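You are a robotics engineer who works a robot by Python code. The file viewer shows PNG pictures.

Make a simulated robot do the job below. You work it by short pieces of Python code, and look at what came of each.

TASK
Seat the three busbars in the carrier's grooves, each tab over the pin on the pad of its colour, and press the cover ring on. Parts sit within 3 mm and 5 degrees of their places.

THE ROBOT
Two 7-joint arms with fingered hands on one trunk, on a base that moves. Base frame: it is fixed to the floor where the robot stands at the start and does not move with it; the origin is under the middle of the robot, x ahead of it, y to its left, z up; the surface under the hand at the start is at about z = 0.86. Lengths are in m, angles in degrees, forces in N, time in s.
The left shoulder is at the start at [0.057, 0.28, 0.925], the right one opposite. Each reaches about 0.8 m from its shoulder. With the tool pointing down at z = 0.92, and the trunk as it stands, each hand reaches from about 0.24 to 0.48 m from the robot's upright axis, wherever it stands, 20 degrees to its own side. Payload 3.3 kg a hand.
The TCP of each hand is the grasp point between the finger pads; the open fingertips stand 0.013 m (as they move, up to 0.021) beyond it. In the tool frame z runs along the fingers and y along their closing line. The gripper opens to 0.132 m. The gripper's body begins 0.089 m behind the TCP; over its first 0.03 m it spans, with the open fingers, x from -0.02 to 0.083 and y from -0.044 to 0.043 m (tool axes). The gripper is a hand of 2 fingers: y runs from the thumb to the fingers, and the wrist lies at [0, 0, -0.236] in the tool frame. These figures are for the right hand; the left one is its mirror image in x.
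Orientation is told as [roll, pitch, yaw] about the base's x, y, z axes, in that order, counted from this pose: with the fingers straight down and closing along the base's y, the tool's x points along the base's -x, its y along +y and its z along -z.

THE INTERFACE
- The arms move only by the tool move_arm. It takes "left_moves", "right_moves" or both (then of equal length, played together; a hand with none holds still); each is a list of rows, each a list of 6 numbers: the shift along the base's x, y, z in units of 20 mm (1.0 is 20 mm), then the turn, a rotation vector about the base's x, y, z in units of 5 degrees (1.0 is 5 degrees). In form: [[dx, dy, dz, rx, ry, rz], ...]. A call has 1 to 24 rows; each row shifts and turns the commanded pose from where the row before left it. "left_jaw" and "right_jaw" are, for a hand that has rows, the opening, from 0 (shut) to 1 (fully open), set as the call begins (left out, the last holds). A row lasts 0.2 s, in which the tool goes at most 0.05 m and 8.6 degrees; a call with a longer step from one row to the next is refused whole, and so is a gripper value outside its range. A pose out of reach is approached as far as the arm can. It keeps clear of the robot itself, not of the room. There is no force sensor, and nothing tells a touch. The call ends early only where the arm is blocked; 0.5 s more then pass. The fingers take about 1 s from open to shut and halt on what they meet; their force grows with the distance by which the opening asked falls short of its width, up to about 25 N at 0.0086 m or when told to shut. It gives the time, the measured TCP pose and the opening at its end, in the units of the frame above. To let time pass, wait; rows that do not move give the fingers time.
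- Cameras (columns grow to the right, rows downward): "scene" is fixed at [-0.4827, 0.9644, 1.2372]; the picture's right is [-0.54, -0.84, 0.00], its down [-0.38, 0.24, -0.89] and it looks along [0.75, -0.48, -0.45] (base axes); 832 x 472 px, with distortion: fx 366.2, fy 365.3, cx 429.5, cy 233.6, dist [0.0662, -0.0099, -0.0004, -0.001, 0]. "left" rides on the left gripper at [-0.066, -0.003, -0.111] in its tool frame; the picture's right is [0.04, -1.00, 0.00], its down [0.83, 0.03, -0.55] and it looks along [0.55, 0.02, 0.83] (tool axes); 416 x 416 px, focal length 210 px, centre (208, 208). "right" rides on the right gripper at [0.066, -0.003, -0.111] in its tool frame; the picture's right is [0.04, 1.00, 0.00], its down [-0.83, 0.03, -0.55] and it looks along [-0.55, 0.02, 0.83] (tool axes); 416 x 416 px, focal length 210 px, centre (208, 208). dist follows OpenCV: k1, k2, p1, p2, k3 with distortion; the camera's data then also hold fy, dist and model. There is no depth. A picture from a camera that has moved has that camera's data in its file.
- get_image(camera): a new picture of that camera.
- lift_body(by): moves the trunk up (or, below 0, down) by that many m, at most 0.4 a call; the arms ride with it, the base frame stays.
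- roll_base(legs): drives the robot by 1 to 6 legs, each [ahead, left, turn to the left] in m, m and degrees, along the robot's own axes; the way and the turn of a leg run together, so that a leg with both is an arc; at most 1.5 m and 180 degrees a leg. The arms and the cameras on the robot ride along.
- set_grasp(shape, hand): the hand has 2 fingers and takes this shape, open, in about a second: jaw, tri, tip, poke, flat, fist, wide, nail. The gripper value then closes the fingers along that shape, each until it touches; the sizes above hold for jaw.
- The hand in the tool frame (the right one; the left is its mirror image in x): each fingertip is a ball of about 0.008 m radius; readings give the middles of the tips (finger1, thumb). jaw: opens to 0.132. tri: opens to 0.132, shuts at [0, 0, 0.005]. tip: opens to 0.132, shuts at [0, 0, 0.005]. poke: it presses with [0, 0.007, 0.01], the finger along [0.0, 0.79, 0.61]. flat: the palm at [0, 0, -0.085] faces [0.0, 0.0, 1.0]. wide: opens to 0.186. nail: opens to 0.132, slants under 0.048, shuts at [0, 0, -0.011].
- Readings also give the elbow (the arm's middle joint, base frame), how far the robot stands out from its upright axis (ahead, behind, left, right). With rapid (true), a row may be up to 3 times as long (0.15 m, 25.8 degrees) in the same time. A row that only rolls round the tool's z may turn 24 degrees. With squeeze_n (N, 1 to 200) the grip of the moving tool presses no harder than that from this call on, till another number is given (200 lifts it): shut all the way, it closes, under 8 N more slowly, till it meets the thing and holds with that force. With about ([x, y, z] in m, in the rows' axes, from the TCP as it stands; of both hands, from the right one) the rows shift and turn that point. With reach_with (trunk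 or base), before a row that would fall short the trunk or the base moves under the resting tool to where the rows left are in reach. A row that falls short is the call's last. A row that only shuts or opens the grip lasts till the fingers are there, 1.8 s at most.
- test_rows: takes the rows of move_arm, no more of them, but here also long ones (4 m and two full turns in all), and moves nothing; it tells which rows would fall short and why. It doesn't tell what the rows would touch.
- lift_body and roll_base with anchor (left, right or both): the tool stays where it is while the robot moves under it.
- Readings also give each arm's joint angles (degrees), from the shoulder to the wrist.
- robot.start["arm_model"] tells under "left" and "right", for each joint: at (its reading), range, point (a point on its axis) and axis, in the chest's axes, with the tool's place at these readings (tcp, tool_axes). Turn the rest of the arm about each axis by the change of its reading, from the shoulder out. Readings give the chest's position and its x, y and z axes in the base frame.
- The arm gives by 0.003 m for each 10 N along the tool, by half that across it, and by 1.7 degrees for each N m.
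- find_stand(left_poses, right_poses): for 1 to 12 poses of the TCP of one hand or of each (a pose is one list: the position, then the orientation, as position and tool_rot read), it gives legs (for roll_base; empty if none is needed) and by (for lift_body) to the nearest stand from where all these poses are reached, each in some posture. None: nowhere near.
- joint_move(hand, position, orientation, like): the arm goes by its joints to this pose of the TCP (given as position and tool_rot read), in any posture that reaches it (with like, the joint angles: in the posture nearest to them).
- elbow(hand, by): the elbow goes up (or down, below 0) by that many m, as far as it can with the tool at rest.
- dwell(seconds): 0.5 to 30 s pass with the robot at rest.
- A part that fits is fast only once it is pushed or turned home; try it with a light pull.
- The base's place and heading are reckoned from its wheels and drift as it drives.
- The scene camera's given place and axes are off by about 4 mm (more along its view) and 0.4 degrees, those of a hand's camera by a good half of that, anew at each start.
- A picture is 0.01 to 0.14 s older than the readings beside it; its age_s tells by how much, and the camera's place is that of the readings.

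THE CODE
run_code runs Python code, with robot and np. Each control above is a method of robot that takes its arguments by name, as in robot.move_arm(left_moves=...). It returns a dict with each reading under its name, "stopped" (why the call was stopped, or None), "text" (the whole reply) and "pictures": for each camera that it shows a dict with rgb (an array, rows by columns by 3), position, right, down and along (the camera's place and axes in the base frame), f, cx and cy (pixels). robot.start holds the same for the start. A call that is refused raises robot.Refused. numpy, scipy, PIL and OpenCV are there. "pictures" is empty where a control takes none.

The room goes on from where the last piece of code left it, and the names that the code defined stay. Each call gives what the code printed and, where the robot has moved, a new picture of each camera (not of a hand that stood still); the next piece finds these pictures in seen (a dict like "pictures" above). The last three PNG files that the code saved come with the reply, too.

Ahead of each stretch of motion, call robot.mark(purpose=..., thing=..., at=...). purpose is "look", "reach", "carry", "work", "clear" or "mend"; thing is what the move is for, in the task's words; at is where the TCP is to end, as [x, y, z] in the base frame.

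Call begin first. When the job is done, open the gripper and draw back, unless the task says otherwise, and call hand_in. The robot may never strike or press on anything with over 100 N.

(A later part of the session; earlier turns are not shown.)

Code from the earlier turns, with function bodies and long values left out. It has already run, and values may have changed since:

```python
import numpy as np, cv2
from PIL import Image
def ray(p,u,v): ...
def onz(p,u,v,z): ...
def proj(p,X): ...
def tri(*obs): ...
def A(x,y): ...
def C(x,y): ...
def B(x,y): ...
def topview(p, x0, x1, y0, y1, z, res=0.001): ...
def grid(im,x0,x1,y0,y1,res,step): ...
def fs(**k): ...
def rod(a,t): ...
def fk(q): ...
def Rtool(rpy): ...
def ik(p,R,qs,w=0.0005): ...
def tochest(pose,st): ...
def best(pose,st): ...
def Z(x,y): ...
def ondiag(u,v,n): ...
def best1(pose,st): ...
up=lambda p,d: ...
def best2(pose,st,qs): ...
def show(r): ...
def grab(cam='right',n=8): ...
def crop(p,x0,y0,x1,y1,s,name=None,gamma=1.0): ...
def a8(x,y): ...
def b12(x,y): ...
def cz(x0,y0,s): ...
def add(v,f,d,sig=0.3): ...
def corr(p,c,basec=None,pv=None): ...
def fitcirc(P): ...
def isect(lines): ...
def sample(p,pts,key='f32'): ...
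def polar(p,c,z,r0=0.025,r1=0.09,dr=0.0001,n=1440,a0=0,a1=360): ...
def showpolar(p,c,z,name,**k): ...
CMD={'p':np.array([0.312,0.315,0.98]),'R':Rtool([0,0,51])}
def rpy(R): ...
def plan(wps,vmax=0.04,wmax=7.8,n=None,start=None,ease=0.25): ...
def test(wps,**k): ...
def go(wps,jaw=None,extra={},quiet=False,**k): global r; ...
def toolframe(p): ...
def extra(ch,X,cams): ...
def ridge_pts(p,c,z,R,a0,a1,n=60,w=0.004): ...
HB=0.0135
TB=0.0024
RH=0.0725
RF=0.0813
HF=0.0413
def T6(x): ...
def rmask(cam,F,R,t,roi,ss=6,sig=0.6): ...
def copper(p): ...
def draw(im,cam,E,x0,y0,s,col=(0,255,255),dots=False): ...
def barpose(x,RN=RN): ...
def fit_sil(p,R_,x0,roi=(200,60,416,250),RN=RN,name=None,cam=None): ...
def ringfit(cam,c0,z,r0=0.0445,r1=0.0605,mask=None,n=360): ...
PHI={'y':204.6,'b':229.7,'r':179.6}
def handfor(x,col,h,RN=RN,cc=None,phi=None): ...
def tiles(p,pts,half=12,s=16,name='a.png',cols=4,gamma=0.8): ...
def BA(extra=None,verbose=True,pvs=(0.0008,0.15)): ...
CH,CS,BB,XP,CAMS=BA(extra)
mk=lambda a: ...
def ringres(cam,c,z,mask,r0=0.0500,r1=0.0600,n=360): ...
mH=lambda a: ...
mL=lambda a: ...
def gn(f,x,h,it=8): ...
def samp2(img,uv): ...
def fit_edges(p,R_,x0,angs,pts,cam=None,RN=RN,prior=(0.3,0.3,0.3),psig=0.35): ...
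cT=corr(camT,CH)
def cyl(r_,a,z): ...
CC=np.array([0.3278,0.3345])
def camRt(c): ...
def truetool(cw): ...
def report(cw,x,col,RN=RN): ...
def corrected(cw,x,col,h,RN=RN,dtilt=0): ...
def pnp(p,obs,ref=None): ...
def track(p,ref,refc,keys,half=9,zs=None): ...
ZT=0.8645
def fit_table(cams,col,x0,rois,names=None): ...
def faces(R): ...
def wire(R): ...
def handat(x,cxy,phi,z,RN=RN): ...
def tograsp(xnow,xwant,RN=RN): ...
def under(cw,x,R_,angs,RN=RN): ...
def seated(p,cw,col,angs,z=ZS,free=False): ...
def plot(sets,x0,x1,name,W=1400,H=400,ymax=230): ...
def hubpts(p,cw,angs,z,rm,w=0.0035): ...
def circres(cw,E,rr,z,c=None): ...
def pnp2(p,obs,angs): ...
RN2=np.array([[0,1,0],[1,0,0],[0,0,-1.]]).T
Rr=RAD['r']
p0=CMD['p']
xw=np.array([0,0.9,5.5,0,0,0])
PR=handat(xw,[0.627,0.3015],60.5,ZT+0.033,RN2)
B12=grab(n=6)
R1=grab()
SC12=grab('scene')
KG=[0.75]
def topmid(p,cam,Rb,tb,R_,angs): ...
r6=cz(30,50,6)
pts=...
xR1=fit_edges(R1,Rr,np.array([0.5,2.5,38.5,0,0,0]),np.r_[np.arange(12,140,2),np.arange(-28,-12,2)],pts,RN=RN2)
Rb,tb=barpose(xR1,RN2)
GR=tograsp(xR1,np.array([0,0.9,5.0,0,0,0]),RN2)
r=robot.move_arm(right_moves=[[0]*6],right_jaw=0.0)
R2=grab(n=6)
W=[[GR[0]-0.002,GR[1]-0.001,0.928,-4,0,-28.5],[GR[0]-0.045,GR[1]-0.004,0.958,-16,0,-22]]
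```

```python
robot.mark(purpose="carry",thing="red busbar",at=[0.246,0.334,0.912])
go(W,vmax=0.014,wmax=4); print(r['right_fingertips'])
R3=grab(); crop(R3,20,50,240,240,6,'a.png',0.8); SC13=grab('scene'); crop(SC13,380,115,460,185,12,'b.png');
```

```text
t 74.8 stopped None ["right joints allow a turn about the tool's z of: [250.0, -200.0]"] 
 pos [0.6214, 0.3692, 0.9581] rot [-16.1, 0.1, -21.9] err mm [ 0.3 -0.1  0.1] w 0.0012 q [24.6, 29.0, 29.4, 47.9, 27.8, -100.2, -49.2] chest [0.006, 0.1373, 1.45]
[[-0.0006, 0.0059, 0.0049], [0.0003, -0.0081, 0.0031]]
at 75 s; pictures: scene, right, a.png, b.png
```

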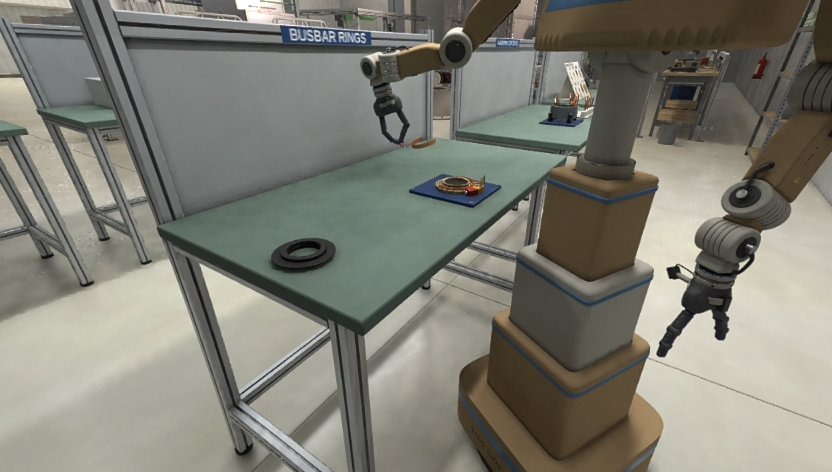

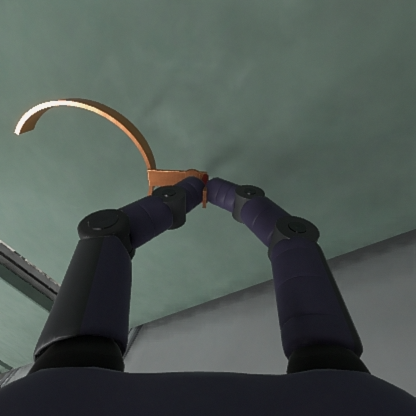

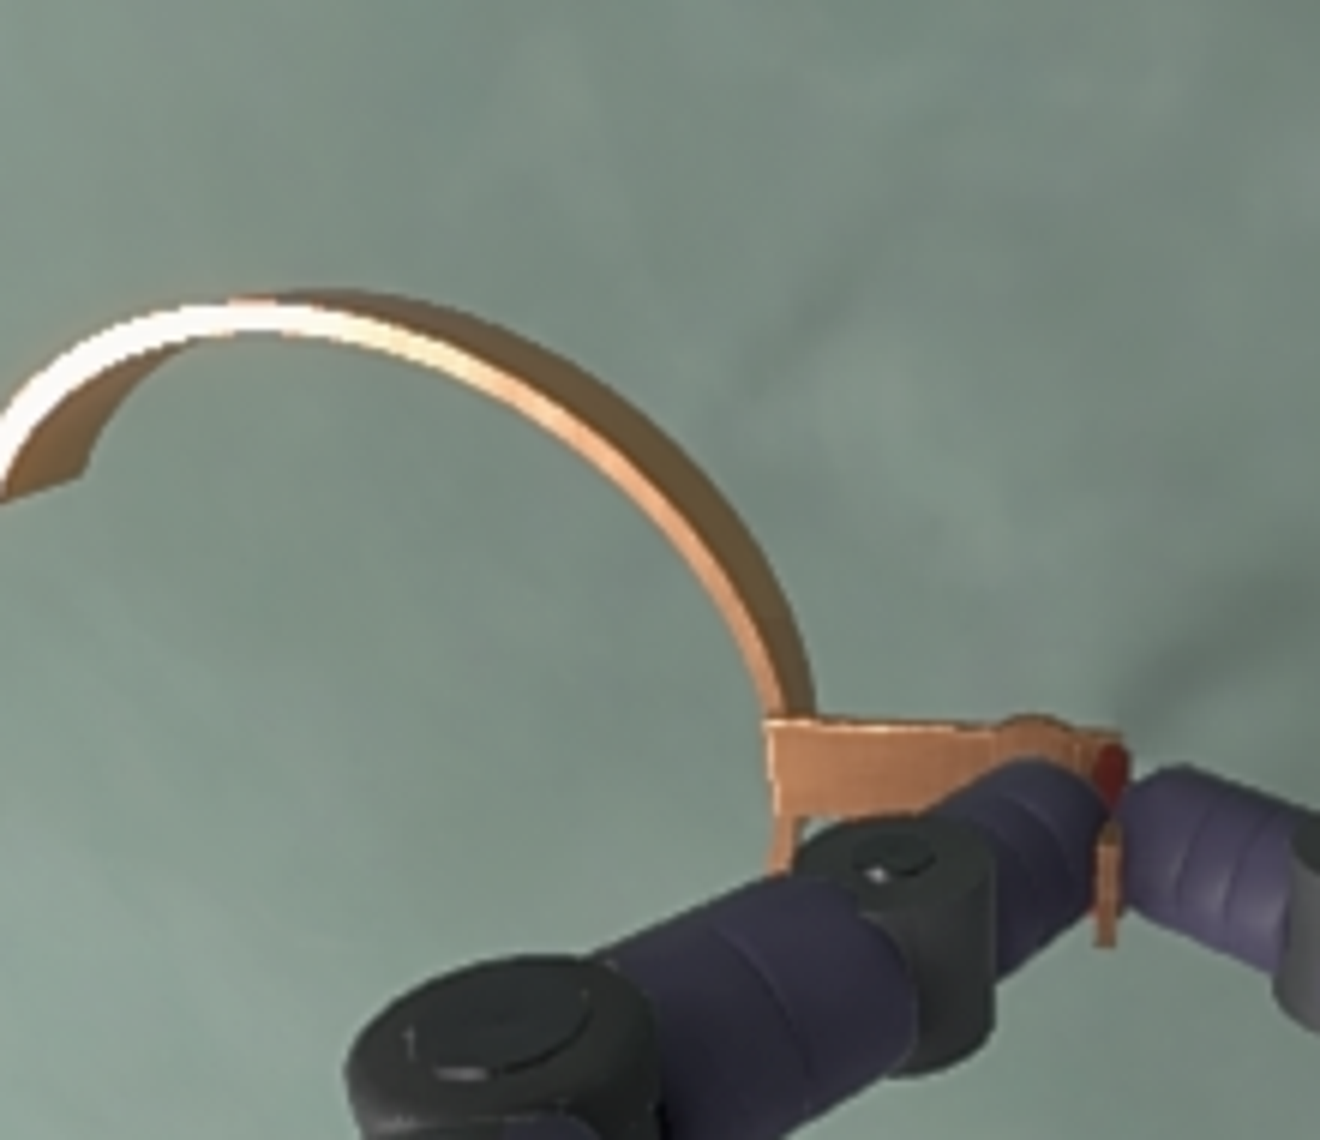

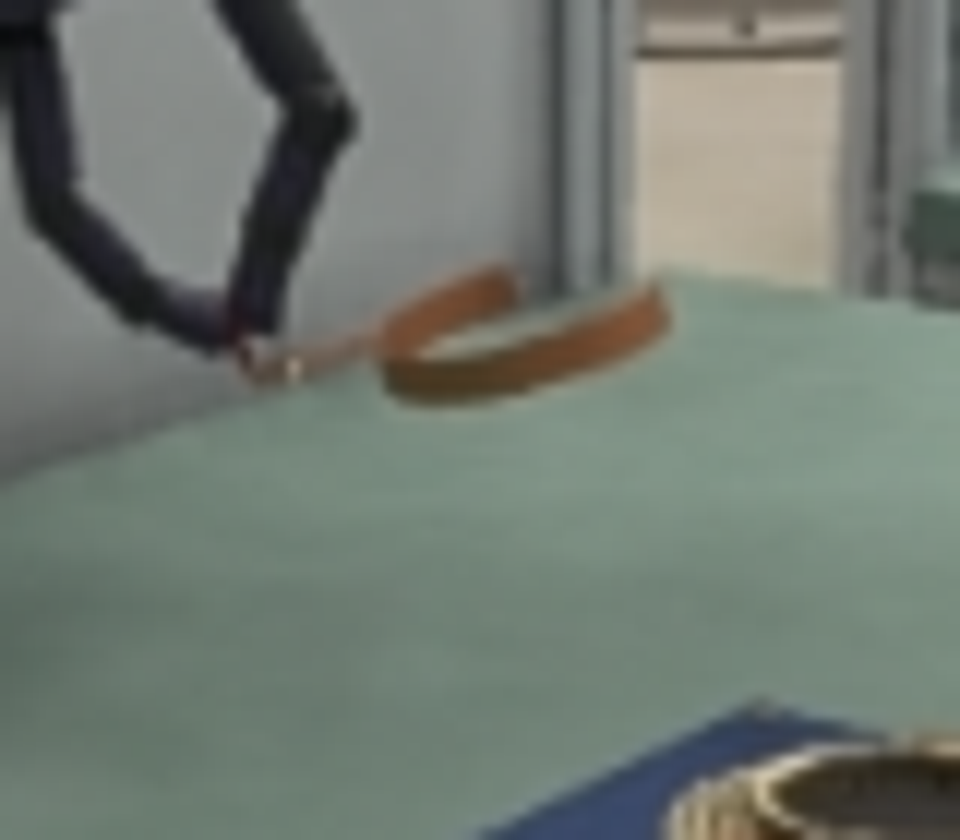

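```python
crop(R3,5,80,225,220,6,'b.png',0.8)
q6=cz(20,50,6)
pts=[(cyl(Rr-TB/2,145,0),q6(84,472)),(np.array([Rr-TB/2,0.006,HB+0.002]),q6(765,719)),(np.array([RF,-0.006,HF]),q6(1104,946)),(np.array([RF,0.006,HF]),q6(1108,842))]
xR3=fit_edges(R3,Rr,np.array([-0.3,-0.8,4,0,-1,0]),np.r_[np.arange(12,142,2),np.arange(-22,-12,2)],pts,RN=RN2); print(xR3)
Rb,tb=barpose(xR3,RN2); Image.fromarray(draw(crop(R3,5,80,225,220,6,None,0.8),cT,[e@Rb.T+tb for e in wire(Rr)],5,80,6)).save('a.png')
BIAS=np.array([0.0,0.0011,0.0005])
HR=handfor(xR3,'r',0.030,RN2); HR[:3]=np.array(HR[:3])+BIAS; print(np.round(HR,4))
W=[[0.47,0.385,0.968,-6,0,18],[0.29,0.365,0.963,HR[3]-0.5,HR[4],74],HR]
test(W,n=24); test(W+[handfor(xR3,'r',0.0,RN2)],n=24)
```

```text
n 70 thick 0.0025000000000000005 rms px 0.305653675494198 pts [-0.2  0.9 -0.3 -0.3 -0.4  0.3 -0.2  0.1] sd [0.55 0.17 0.93 0.69 0.35 0.34]
[-0.9872 -0.101   5.0528 -0.7028 -0.1602 -0.4819]
[ 0.2464  0.3346  0.9434 -0.1543  0.7042 90.5386]
24 rows; max step 23.33282382144949 mm 6.339080996022038 deg | every row is in reach
right fingertips at the last pose, as now bent (base frame): [[0.24, 0.334, 0.938], [0.254, 0.335, 0.939]]
24 rows; max step 24.54763793013573 mm 6.694558421876078 deg | every row is in reach
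right fingertips at the last pose, as now bent (base frame): [[0.241, 0.333, 0.907], [0.255, 0.333, 0.908]]
at 75 s; pictures: scene, b.png, a.png
```

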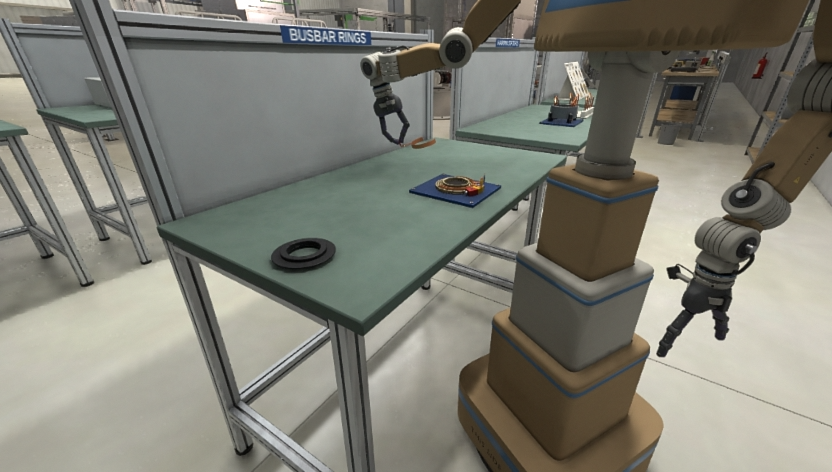

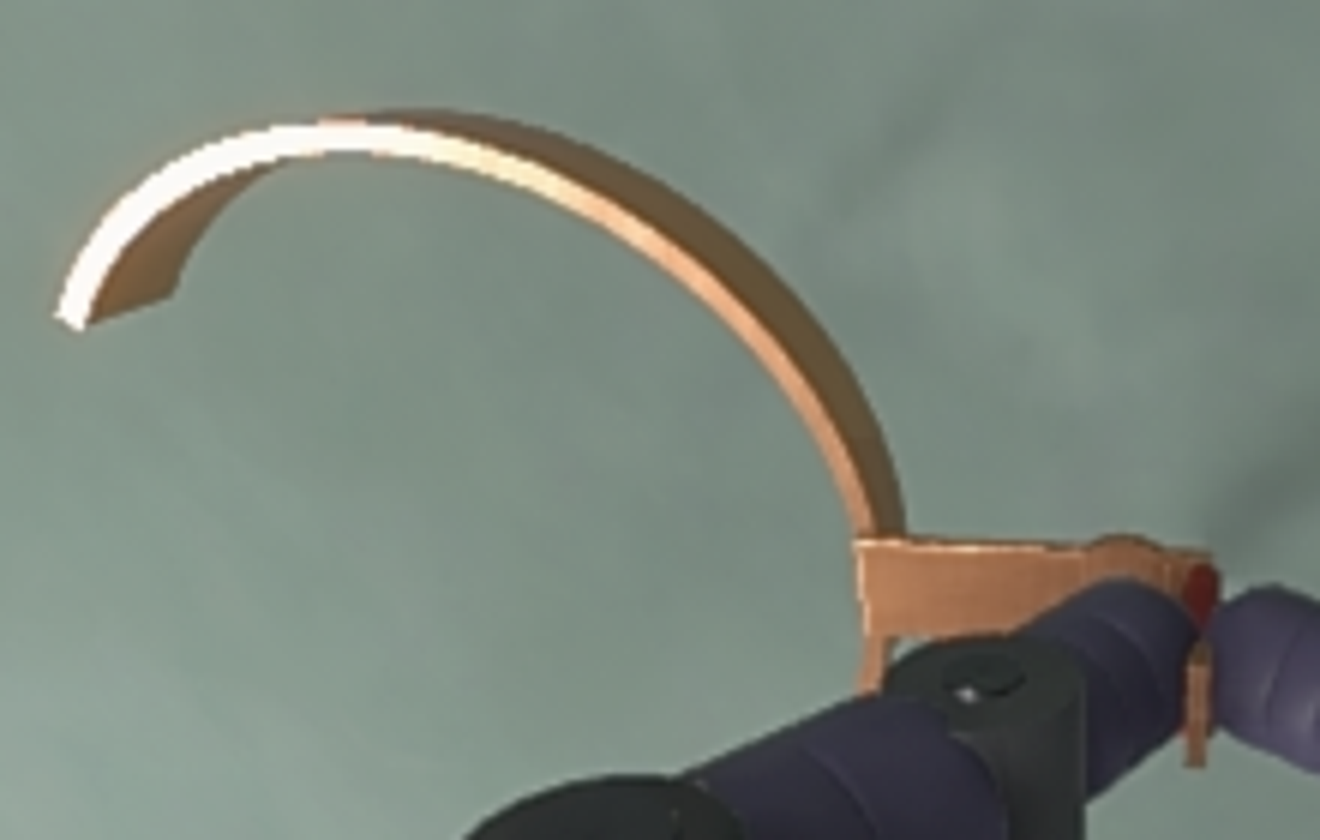

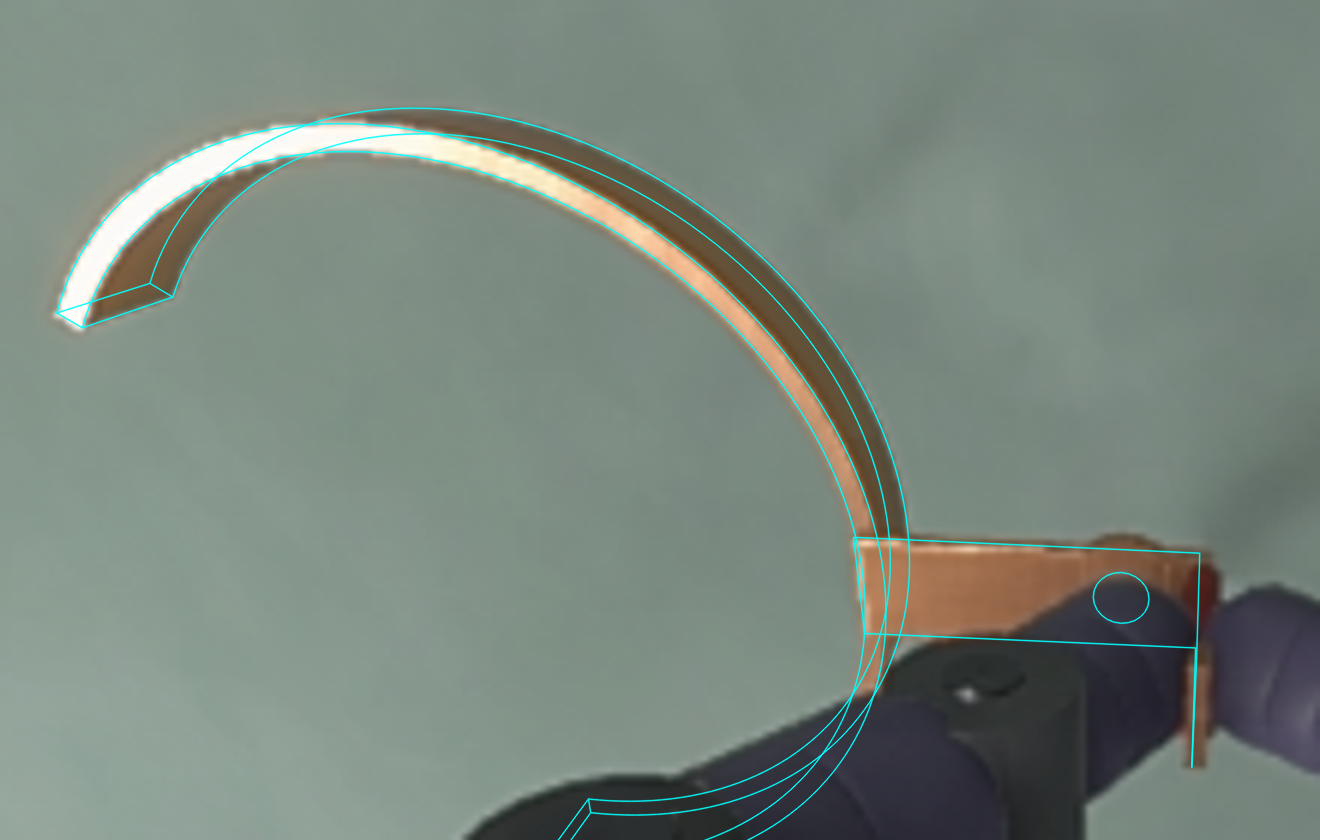

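```python
go(W,n=24); print(r['right_fingertips'])
R4=grab(); r4=corr(R4,CH)
im=crop(R4,0,60,250,250,6,None,0.8); Image.fromarray(im).save('a.png'); Image.fromarray(draw(im,cT,[e@Rb.T+tb for e in wire(Rr)],0,60,6)).save('b.png')
TO=tiles(R4,{k:proj(r4,XP[k])[0] for k in('sNL','sFL','sFR','sNR','pR','pY','pB','oB','iB','oBY','iBY','oYR','iYR','dB')},s=14,name='c.png')
```

```text
t 80.7 stopped None ["right joints allow a turn about the tool's z of: [280.0, -100.0]"] 
 pos [0.2464, 0.3349, 0.9429] rot [-0.2, 0.7, 90.6] err mm [ 0.   0.3 -0.5] w 0.0012 q [-18.7, 7.5, -17.1, 118.7, 8.5, -99.4, -82.7] chest [0.004, 0.1369, 1.4497]
[[-0.0006, 0.0059, 0.0049], [0.0, -0.0083, 0.0036]]
at 81 s; pictures: scene, right, a.png, b.png, c.png
```

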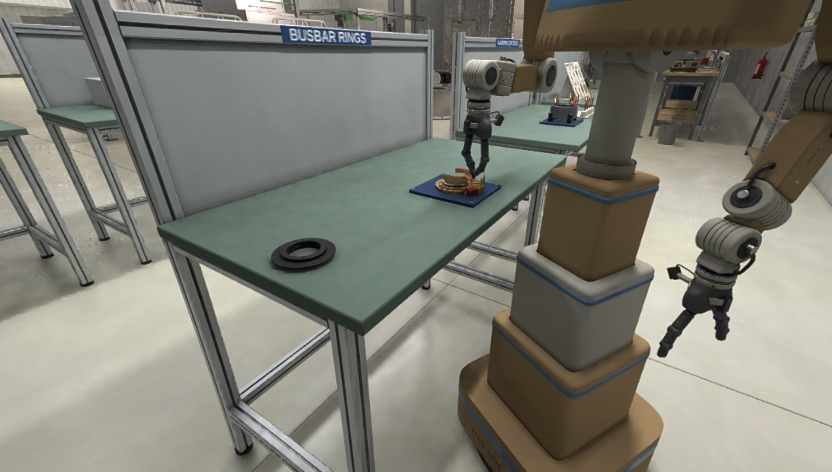

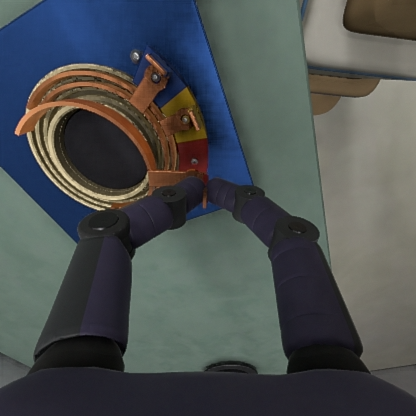

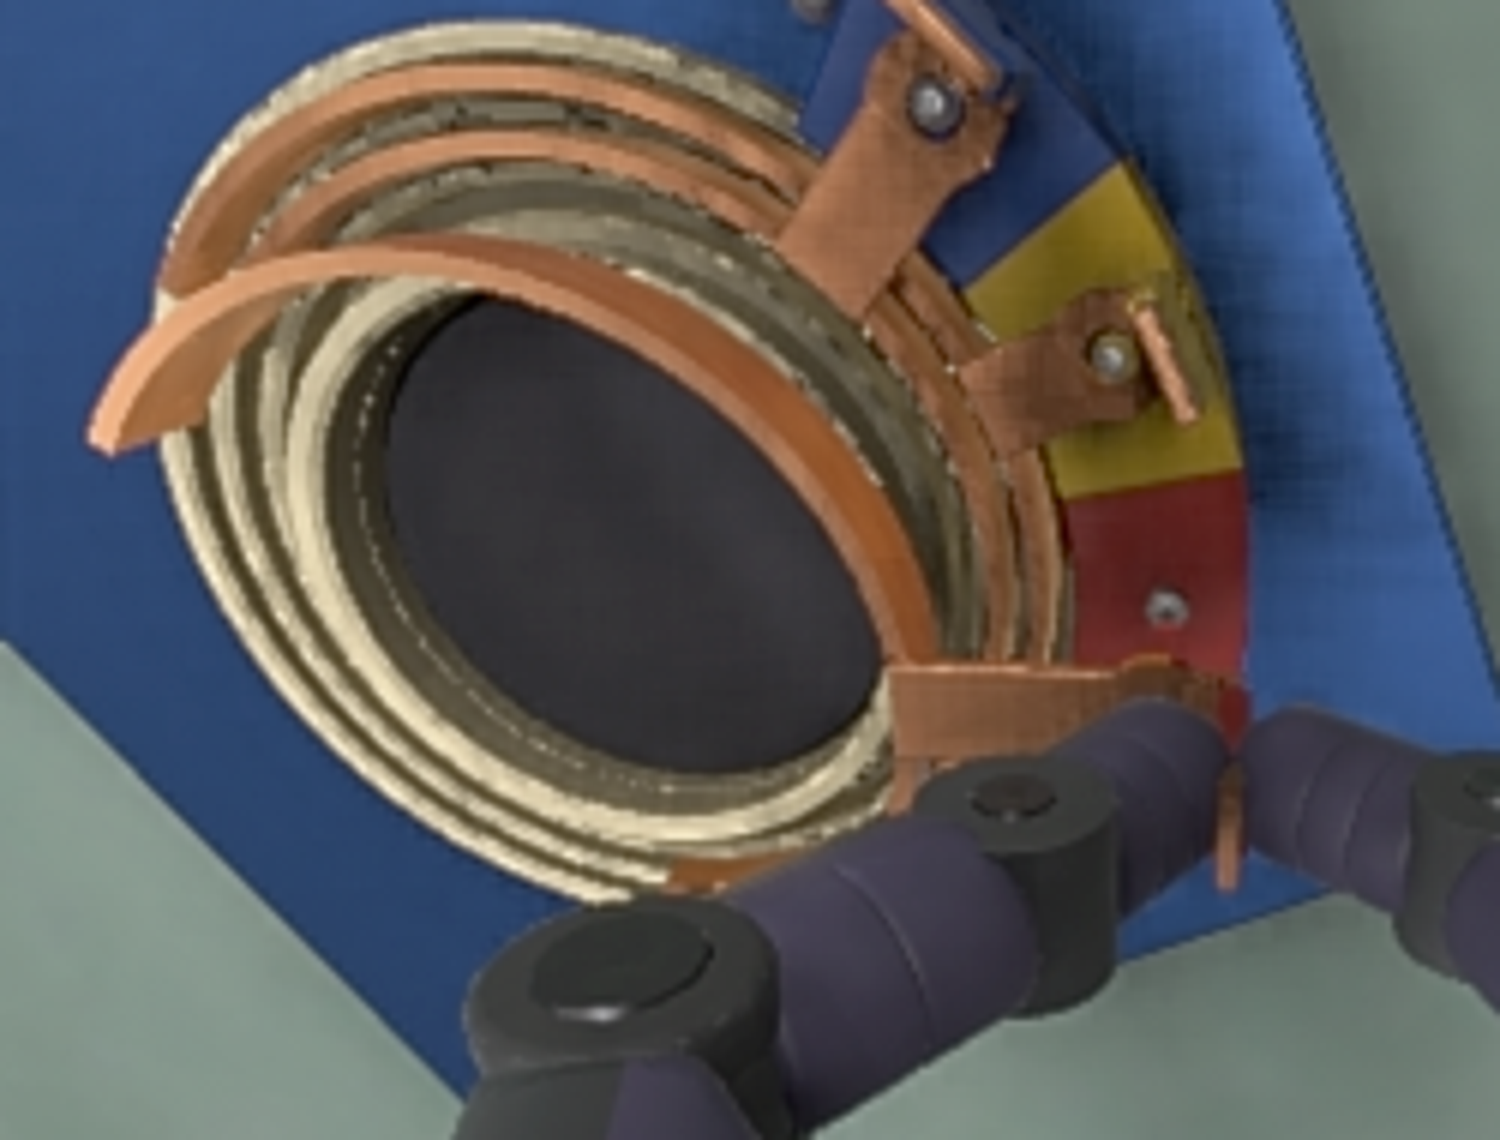

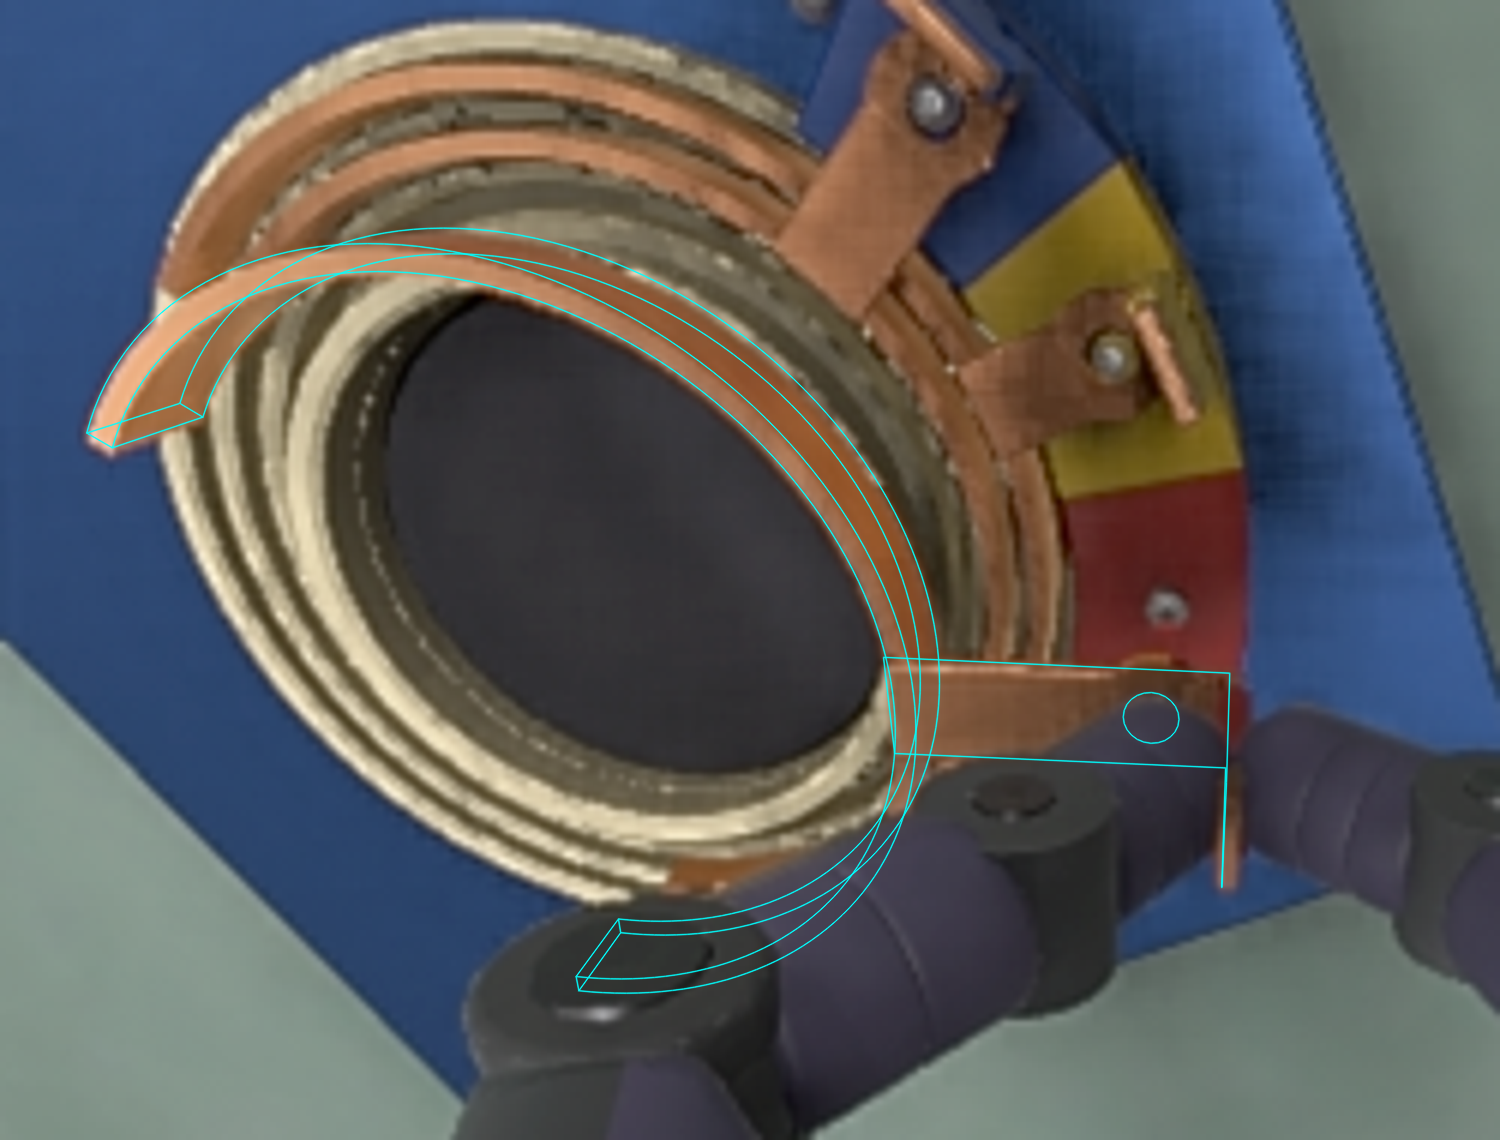

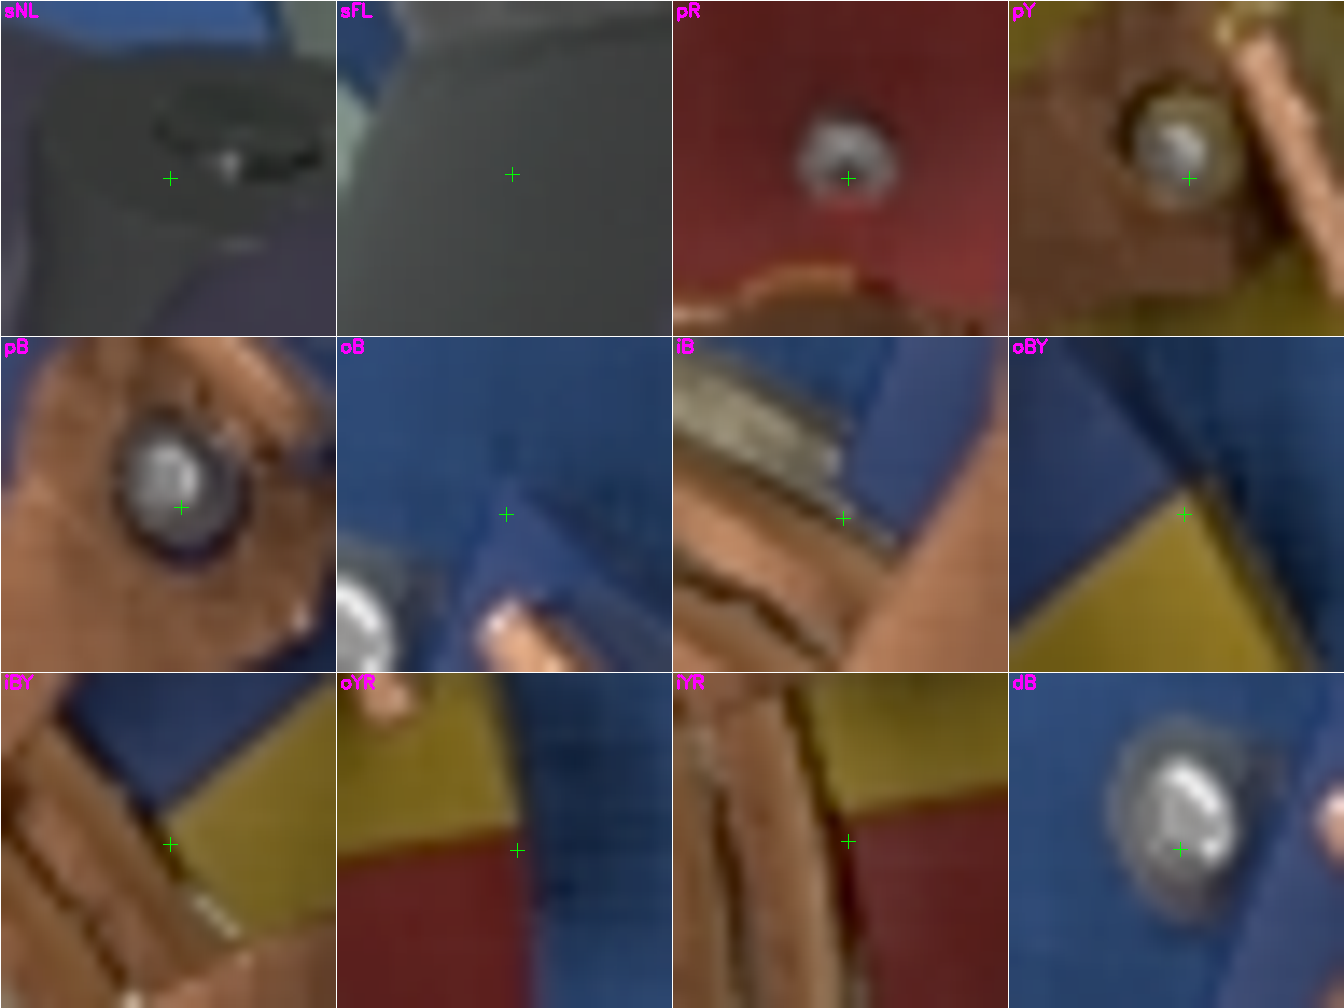

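```python
KG[0]=0.75
ob4={k:TO[k](*xy) for k,xy in dict(pR=(848,161),pY=(1179,154),pB=(173,484),oB=(506,476),iB=(842,490),oBY=(1187,484),iBY=(161,820),oYR=(520,827),iYR=(846,818),dB=(1180,815)).items()}
r4=pnp2(R4,ob4,np.r_[np.arange(-55,150,3)])
s6=cz(0,60,6)
pts=[(cyl(Rr,145,HB),s6(101,446)),(cyl(Rr-TB/2,145,0),s6(203,421)),(np.array([Rr-TB/2,0.006,HB+0.002]),s6(888,663)),(np.array([RF,-0.006,HF]),s6(1226,889))]
xR4=fit_edges(R4,Rr,xR3,np.r_[np.arange(12,142,2)],pts,RN=RN2,prior=(0.3,0.3,1.0)); print(xR4); report(r4,xR4,'r',RN2); under(r4,xR4,Rr,[-95,-50,-25,0,25,50,90,120,145],RN2)
seated(R4,r4,'y',np.r_[np.arange(-25,-10,2),np.arange(38,100,2)]); seated(R4,r4,'b',np.r_[np.arange(-55,-12,2),np.arange(12,70,2)])
Image.fromarray(showpolar(r4,CC,0.8835,None,r0=0.033,r1=0.065,dr=0.00005,a0=-200,a1=160)).save('a.png')
```

```text
pnp [-0.06  1.08 -0.16  0.48 -0.84  1.7 ] [ 0.  -0.1  0.7 -0.   0.5 -0.5 -0.1  0.2 -0.1 -0.2 -0.2  0.1  0.5 -0.1 -0.1  0.1  0.1  0.1 -0.2  0.1]
pnp2 [ 0.21  1.62 -0.41 -2.47  0.82  0.45] 69 0.35
n 49 thick 0.0024000000000000002 rms px 0.2946201792407068 pts [-0.2  0.1 -0.1 -0.  -0.4 -0.6 -0.2  0.4] sd [0.41 0.19 0.67 0.81 0.31 0.31]
[-1.0331  0.2077  4.6196  0.1264 -0.2769 -0.1511]
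centre err (radial,tang,h) mm [ 0.33 -2.78 29.55] hole [-0.11 -2.57 29.73] rot [ 1.02 -0.14  0.36]
-95 r 46.54 z 905.26 | -50 r 46.15 z 905.52 | -25 r 45.32 z 905.82 | 0 r 44.20 z 906.16 | 25 r 42.99 z 906.48 | 50 r 41.91 z 906.72 | 90 r 41.02 z 906.83 | 120 r 41.25 z 906.67 | 145 r 42.01 z 906.41 | 
25 centre off (rad,tan) mm [ 0.08 -0.05] rms 0.11 [(38, np.float64(55.3)), (50, np.float64(55.4)), (59, np.float64(55.6)), (70, np.float64(55.4)), (80, np.float64(55.4))]
28 centre off (rad,tan) mm [-0.5  -0.25] rms 0.14 [(-37, np.float64(49.4)), (14, np.float64(49.1)), (34, np.float64(49.2)), (44, np.float64(49.2)), (54, np.float64(49.1)), (64, np.float64(49.2))]
at 81 s; pictures: a.png
```

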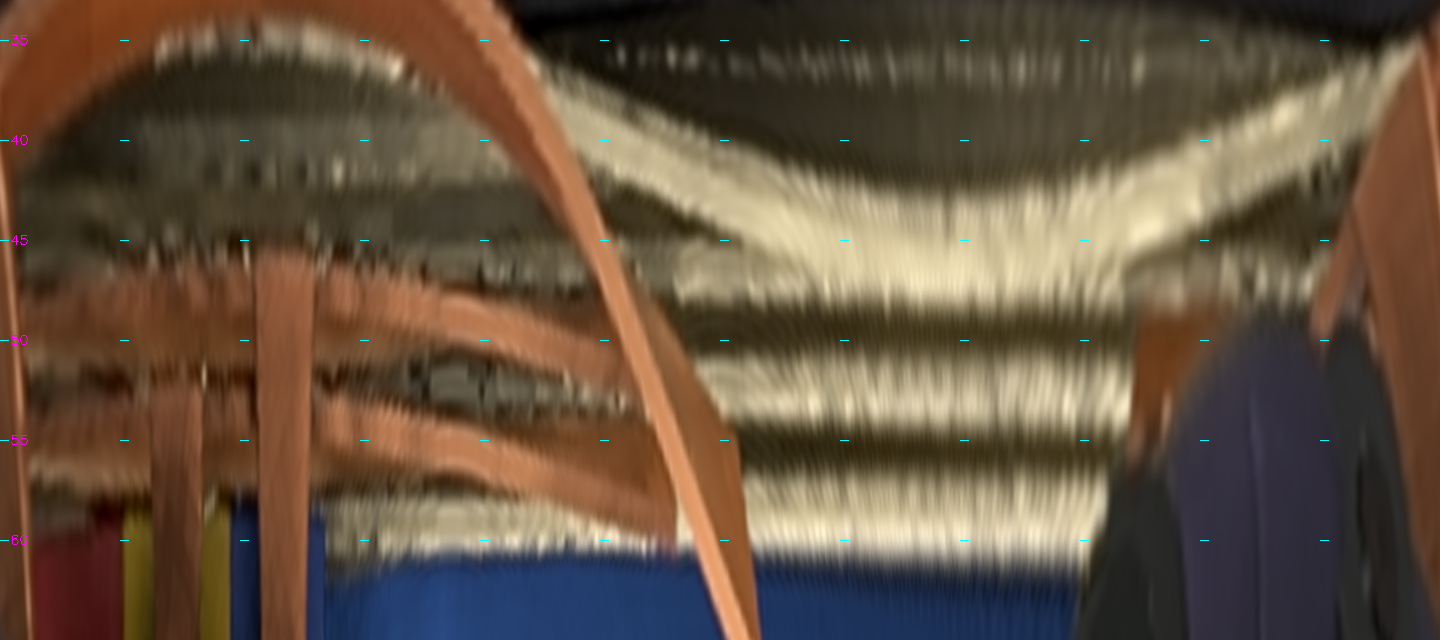

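```python
err=np.array([np.cos(np.radians(PHI['r'])),np.sin(np.radians(PHI['r'])),0])
xR4m=xR4.copy()
T=np.array(corrected(r4,xR4m,'r',0.0115,RN2)); T[:3]+=0.0003*err; T1=T.copy(); T1[2]+=0.010; print(np.round(T,4))
go([T1,T],vmax=0.006)
R5=grab()
ob=track(R5,R4,r4,['pR','pB','pY','oB','oBY','oYR','iBY','iYR','dB'],half=6); r5=pnp2(R5,ob,np.r_[np.arange(-110,150,3)]); report(r5,xR4m,'r',RN2)
Rb,tb=barpose(xR4m,RN2)
im=crop(R5,0,60,250,250,6,None,0.8); Image.fromarray(im).save('a.png'); Image.fromarray(draw(im,cT,[e@Rb.T+tb for e in wire(Rr)],0,60,6)).save('b.png')
```

```text
[ 0.2463  0.3317  0.9251 -0.2994 -0.3203 90.1813]
t 82.1 stopped None ["right joints allow a turn about the tool's z of: [290.0, -120.0]"] 
 pos [0.2472, 0.3317, 0.9256] rot [-0.1, -0.5, 90.1] err mm [0.9 0.  0.5] w 0.0012 q [-20.4, 7.6, -17.2, 116.0, 8.5, -94.0, -82.1] chest [0.004, 0.1368, 1.4497]
pR 0.36 [ 5.  -1.5] | pB 0.79 [-1.75 -2.25] | pY 0.77 [-1.5 -1.5] | oB 0.89 [-2. -3.] | oBY 0.96 [-1.25 -2.25] | oYR 0.94 [-0.75 -1.5 ] | iBY 0.9 [-1.5 -2. ] | iYR 0.91 [-1.   -1.75] | dB 0.95 [-2.  -2.5] | 
pnp [-0.64  1.15 -0.57  0.96  0.47 -1.6 ] [ 0.   0.1 -0.  -0.1 -0.1 -0.1  0.1  0.1 -0.1  0.3  0.  -0.1]
pnp2 [-0.33  1.13 -0.35  0.77  2.95 -1.53] 81 0.43
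centre err (radial,tang,h) mm [ 0.08  0.15 11.28] hole [-0.36 -0.23 11.47] rot [-0.27 -0.15 -0.35]
at 82 s; pictures: scene, right, a.png, b.png
```

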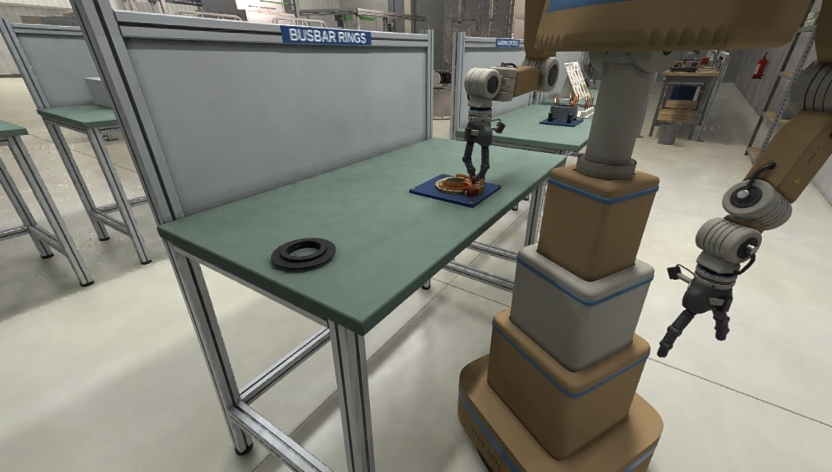

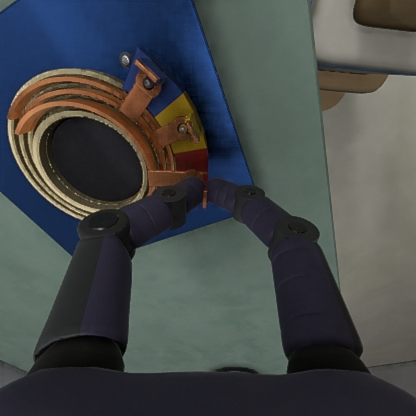

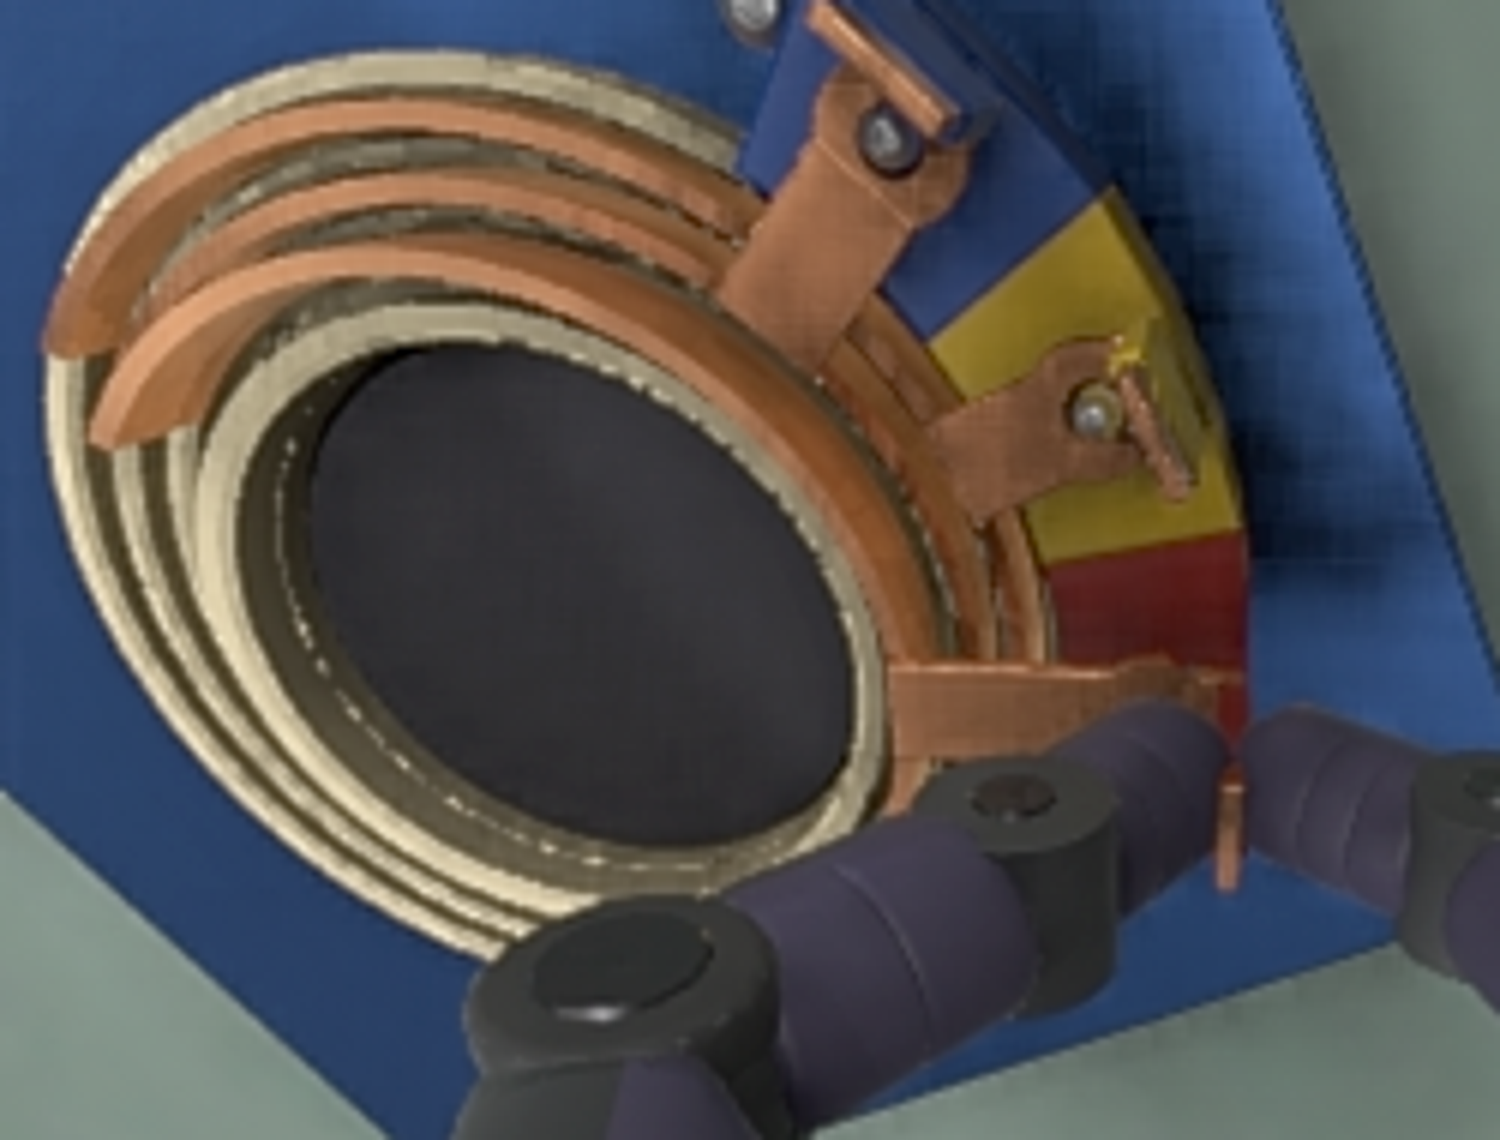

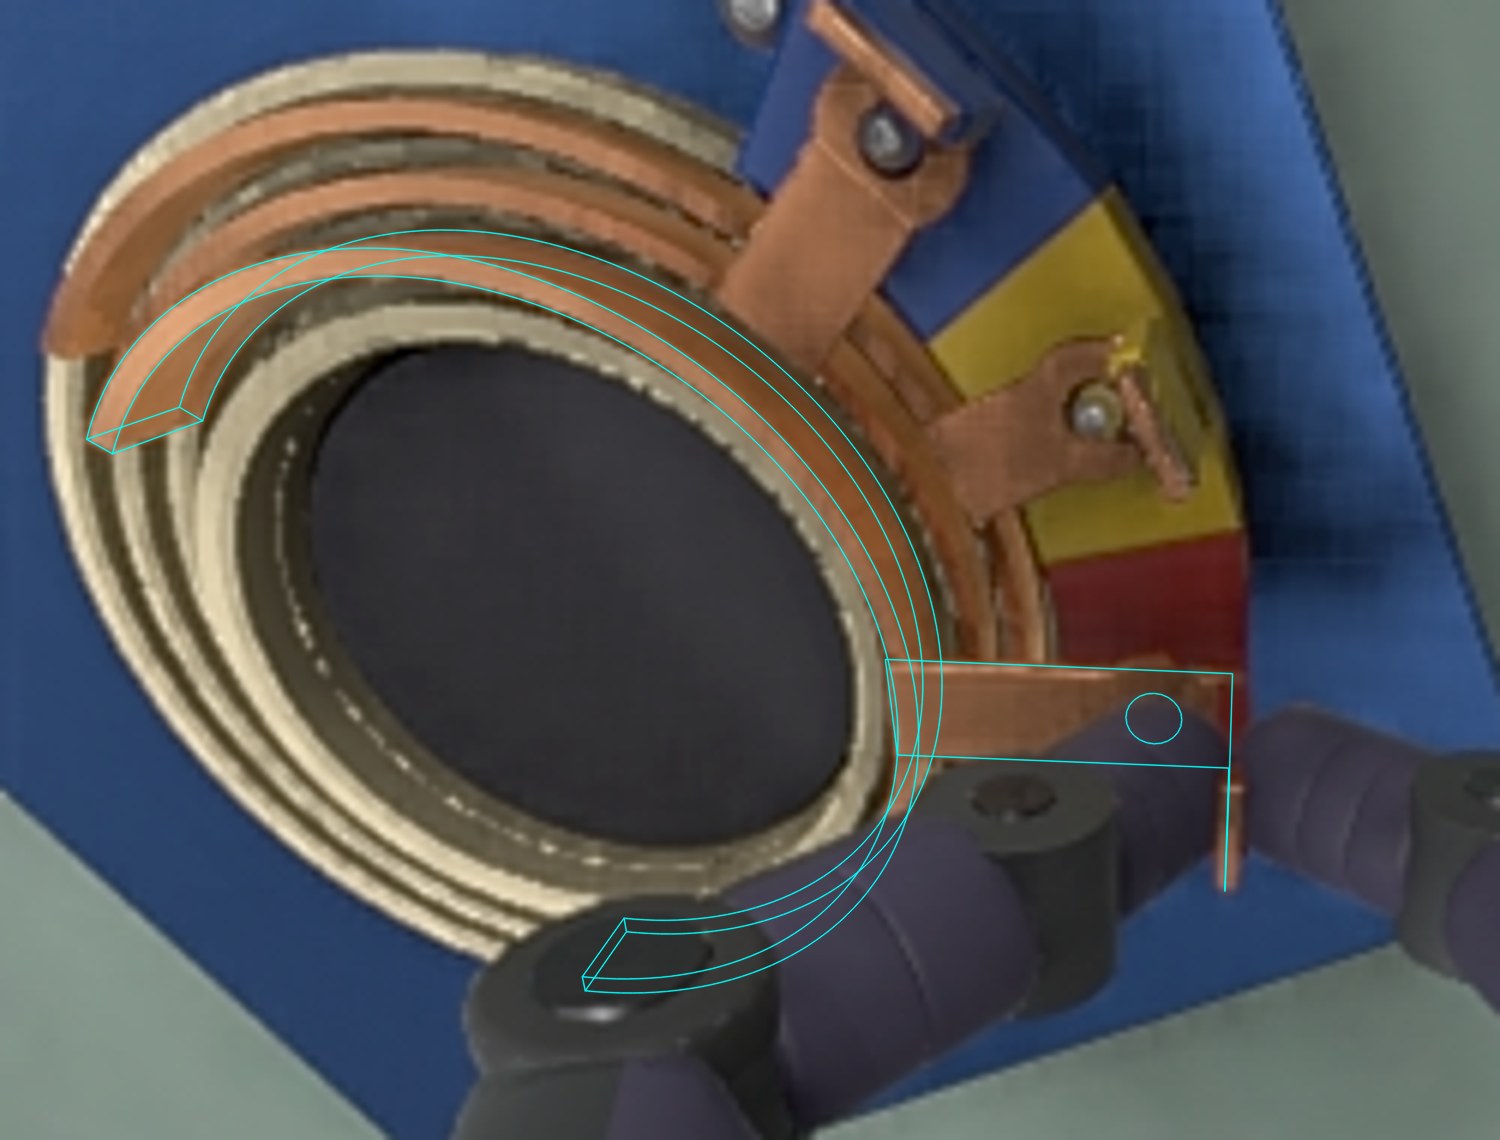

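```python
T=np.array([*CMD['p'],*rpy(CMD['R'])]); T[:3]+=0.0004*err; T1=T.copy(); T1[2]-=0.0015; T[2]-=0.0068
go([T1,T],n=4)
R6=grab()
ob=track(R6,R4,r4,['pB','pY','oB','oBY','oYR','iBY','iYR','dB'],half=6); r6_=pnp2(R6,ob,np.r_[np.arange(-170,140,3)]); report(r6_,xR4m,'r',RN2); print(r['right_fingertips'])
im=crop(R6,0,60,250,250,6,None,0.8); Image.fromarray(im).save('a.png'); Image.fromarray(draw(im,cT,[e@Rb.T+tb for e in wire(Rr)],0,60,6)).save('b.png')
```

```text
t 83.1 stopped None ["right joints allow a turn about the tool's z of: [290.0, -130.0]"] 
 pos [0.2462, 0.3319, 0.9174] rot [-0.2, -0.5, 90.1] err mm [ 0.3  0.2 -0.9] w 0.0012 q [-20.3, 7.5, -17.3, 114.5, 8.4, -92.7, -82.0] chest [0.0039, 0.1368, 1.4497]
pB 0.88 [-3.5 -5. ] | pY 0.71 [-2.75 -3.25] | oB 0.8 [-3. -5.] | oBY 0.94 [-2.5 -5. ] | oYR 0.92 [-1.75 -3.5 ] | iBY 0.91 [-2.75 -4.25] | iYR 0.87 [-1.75 -3.  ] | dB 0.94 [-3.75 -5.  ] | 
pnp [-1.35  2.49 -0.21 -0.22  0.81 -3.87] [ 0.3  0.1 -0.6 -0.6 -0.1  0.3  0.  -0.   0.1  0.3 -0.3 -0.2  0.2 -0.1]
pnp2 [-0.68  2.62 -0.19 -1.49  5.36 -2.42] 86 0.34
centre err (radial,tang,h) mm [0.97 0.38 5.62] hole [0.53 0.07 5.83] rot [-0.1  -0.17 -0.27]
[[-0.0006, 0.0059, 0.0049], [0.0, -0.0083, 0.0036]]
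at 83 s; pictures: scene, right, a.png, b.png
```

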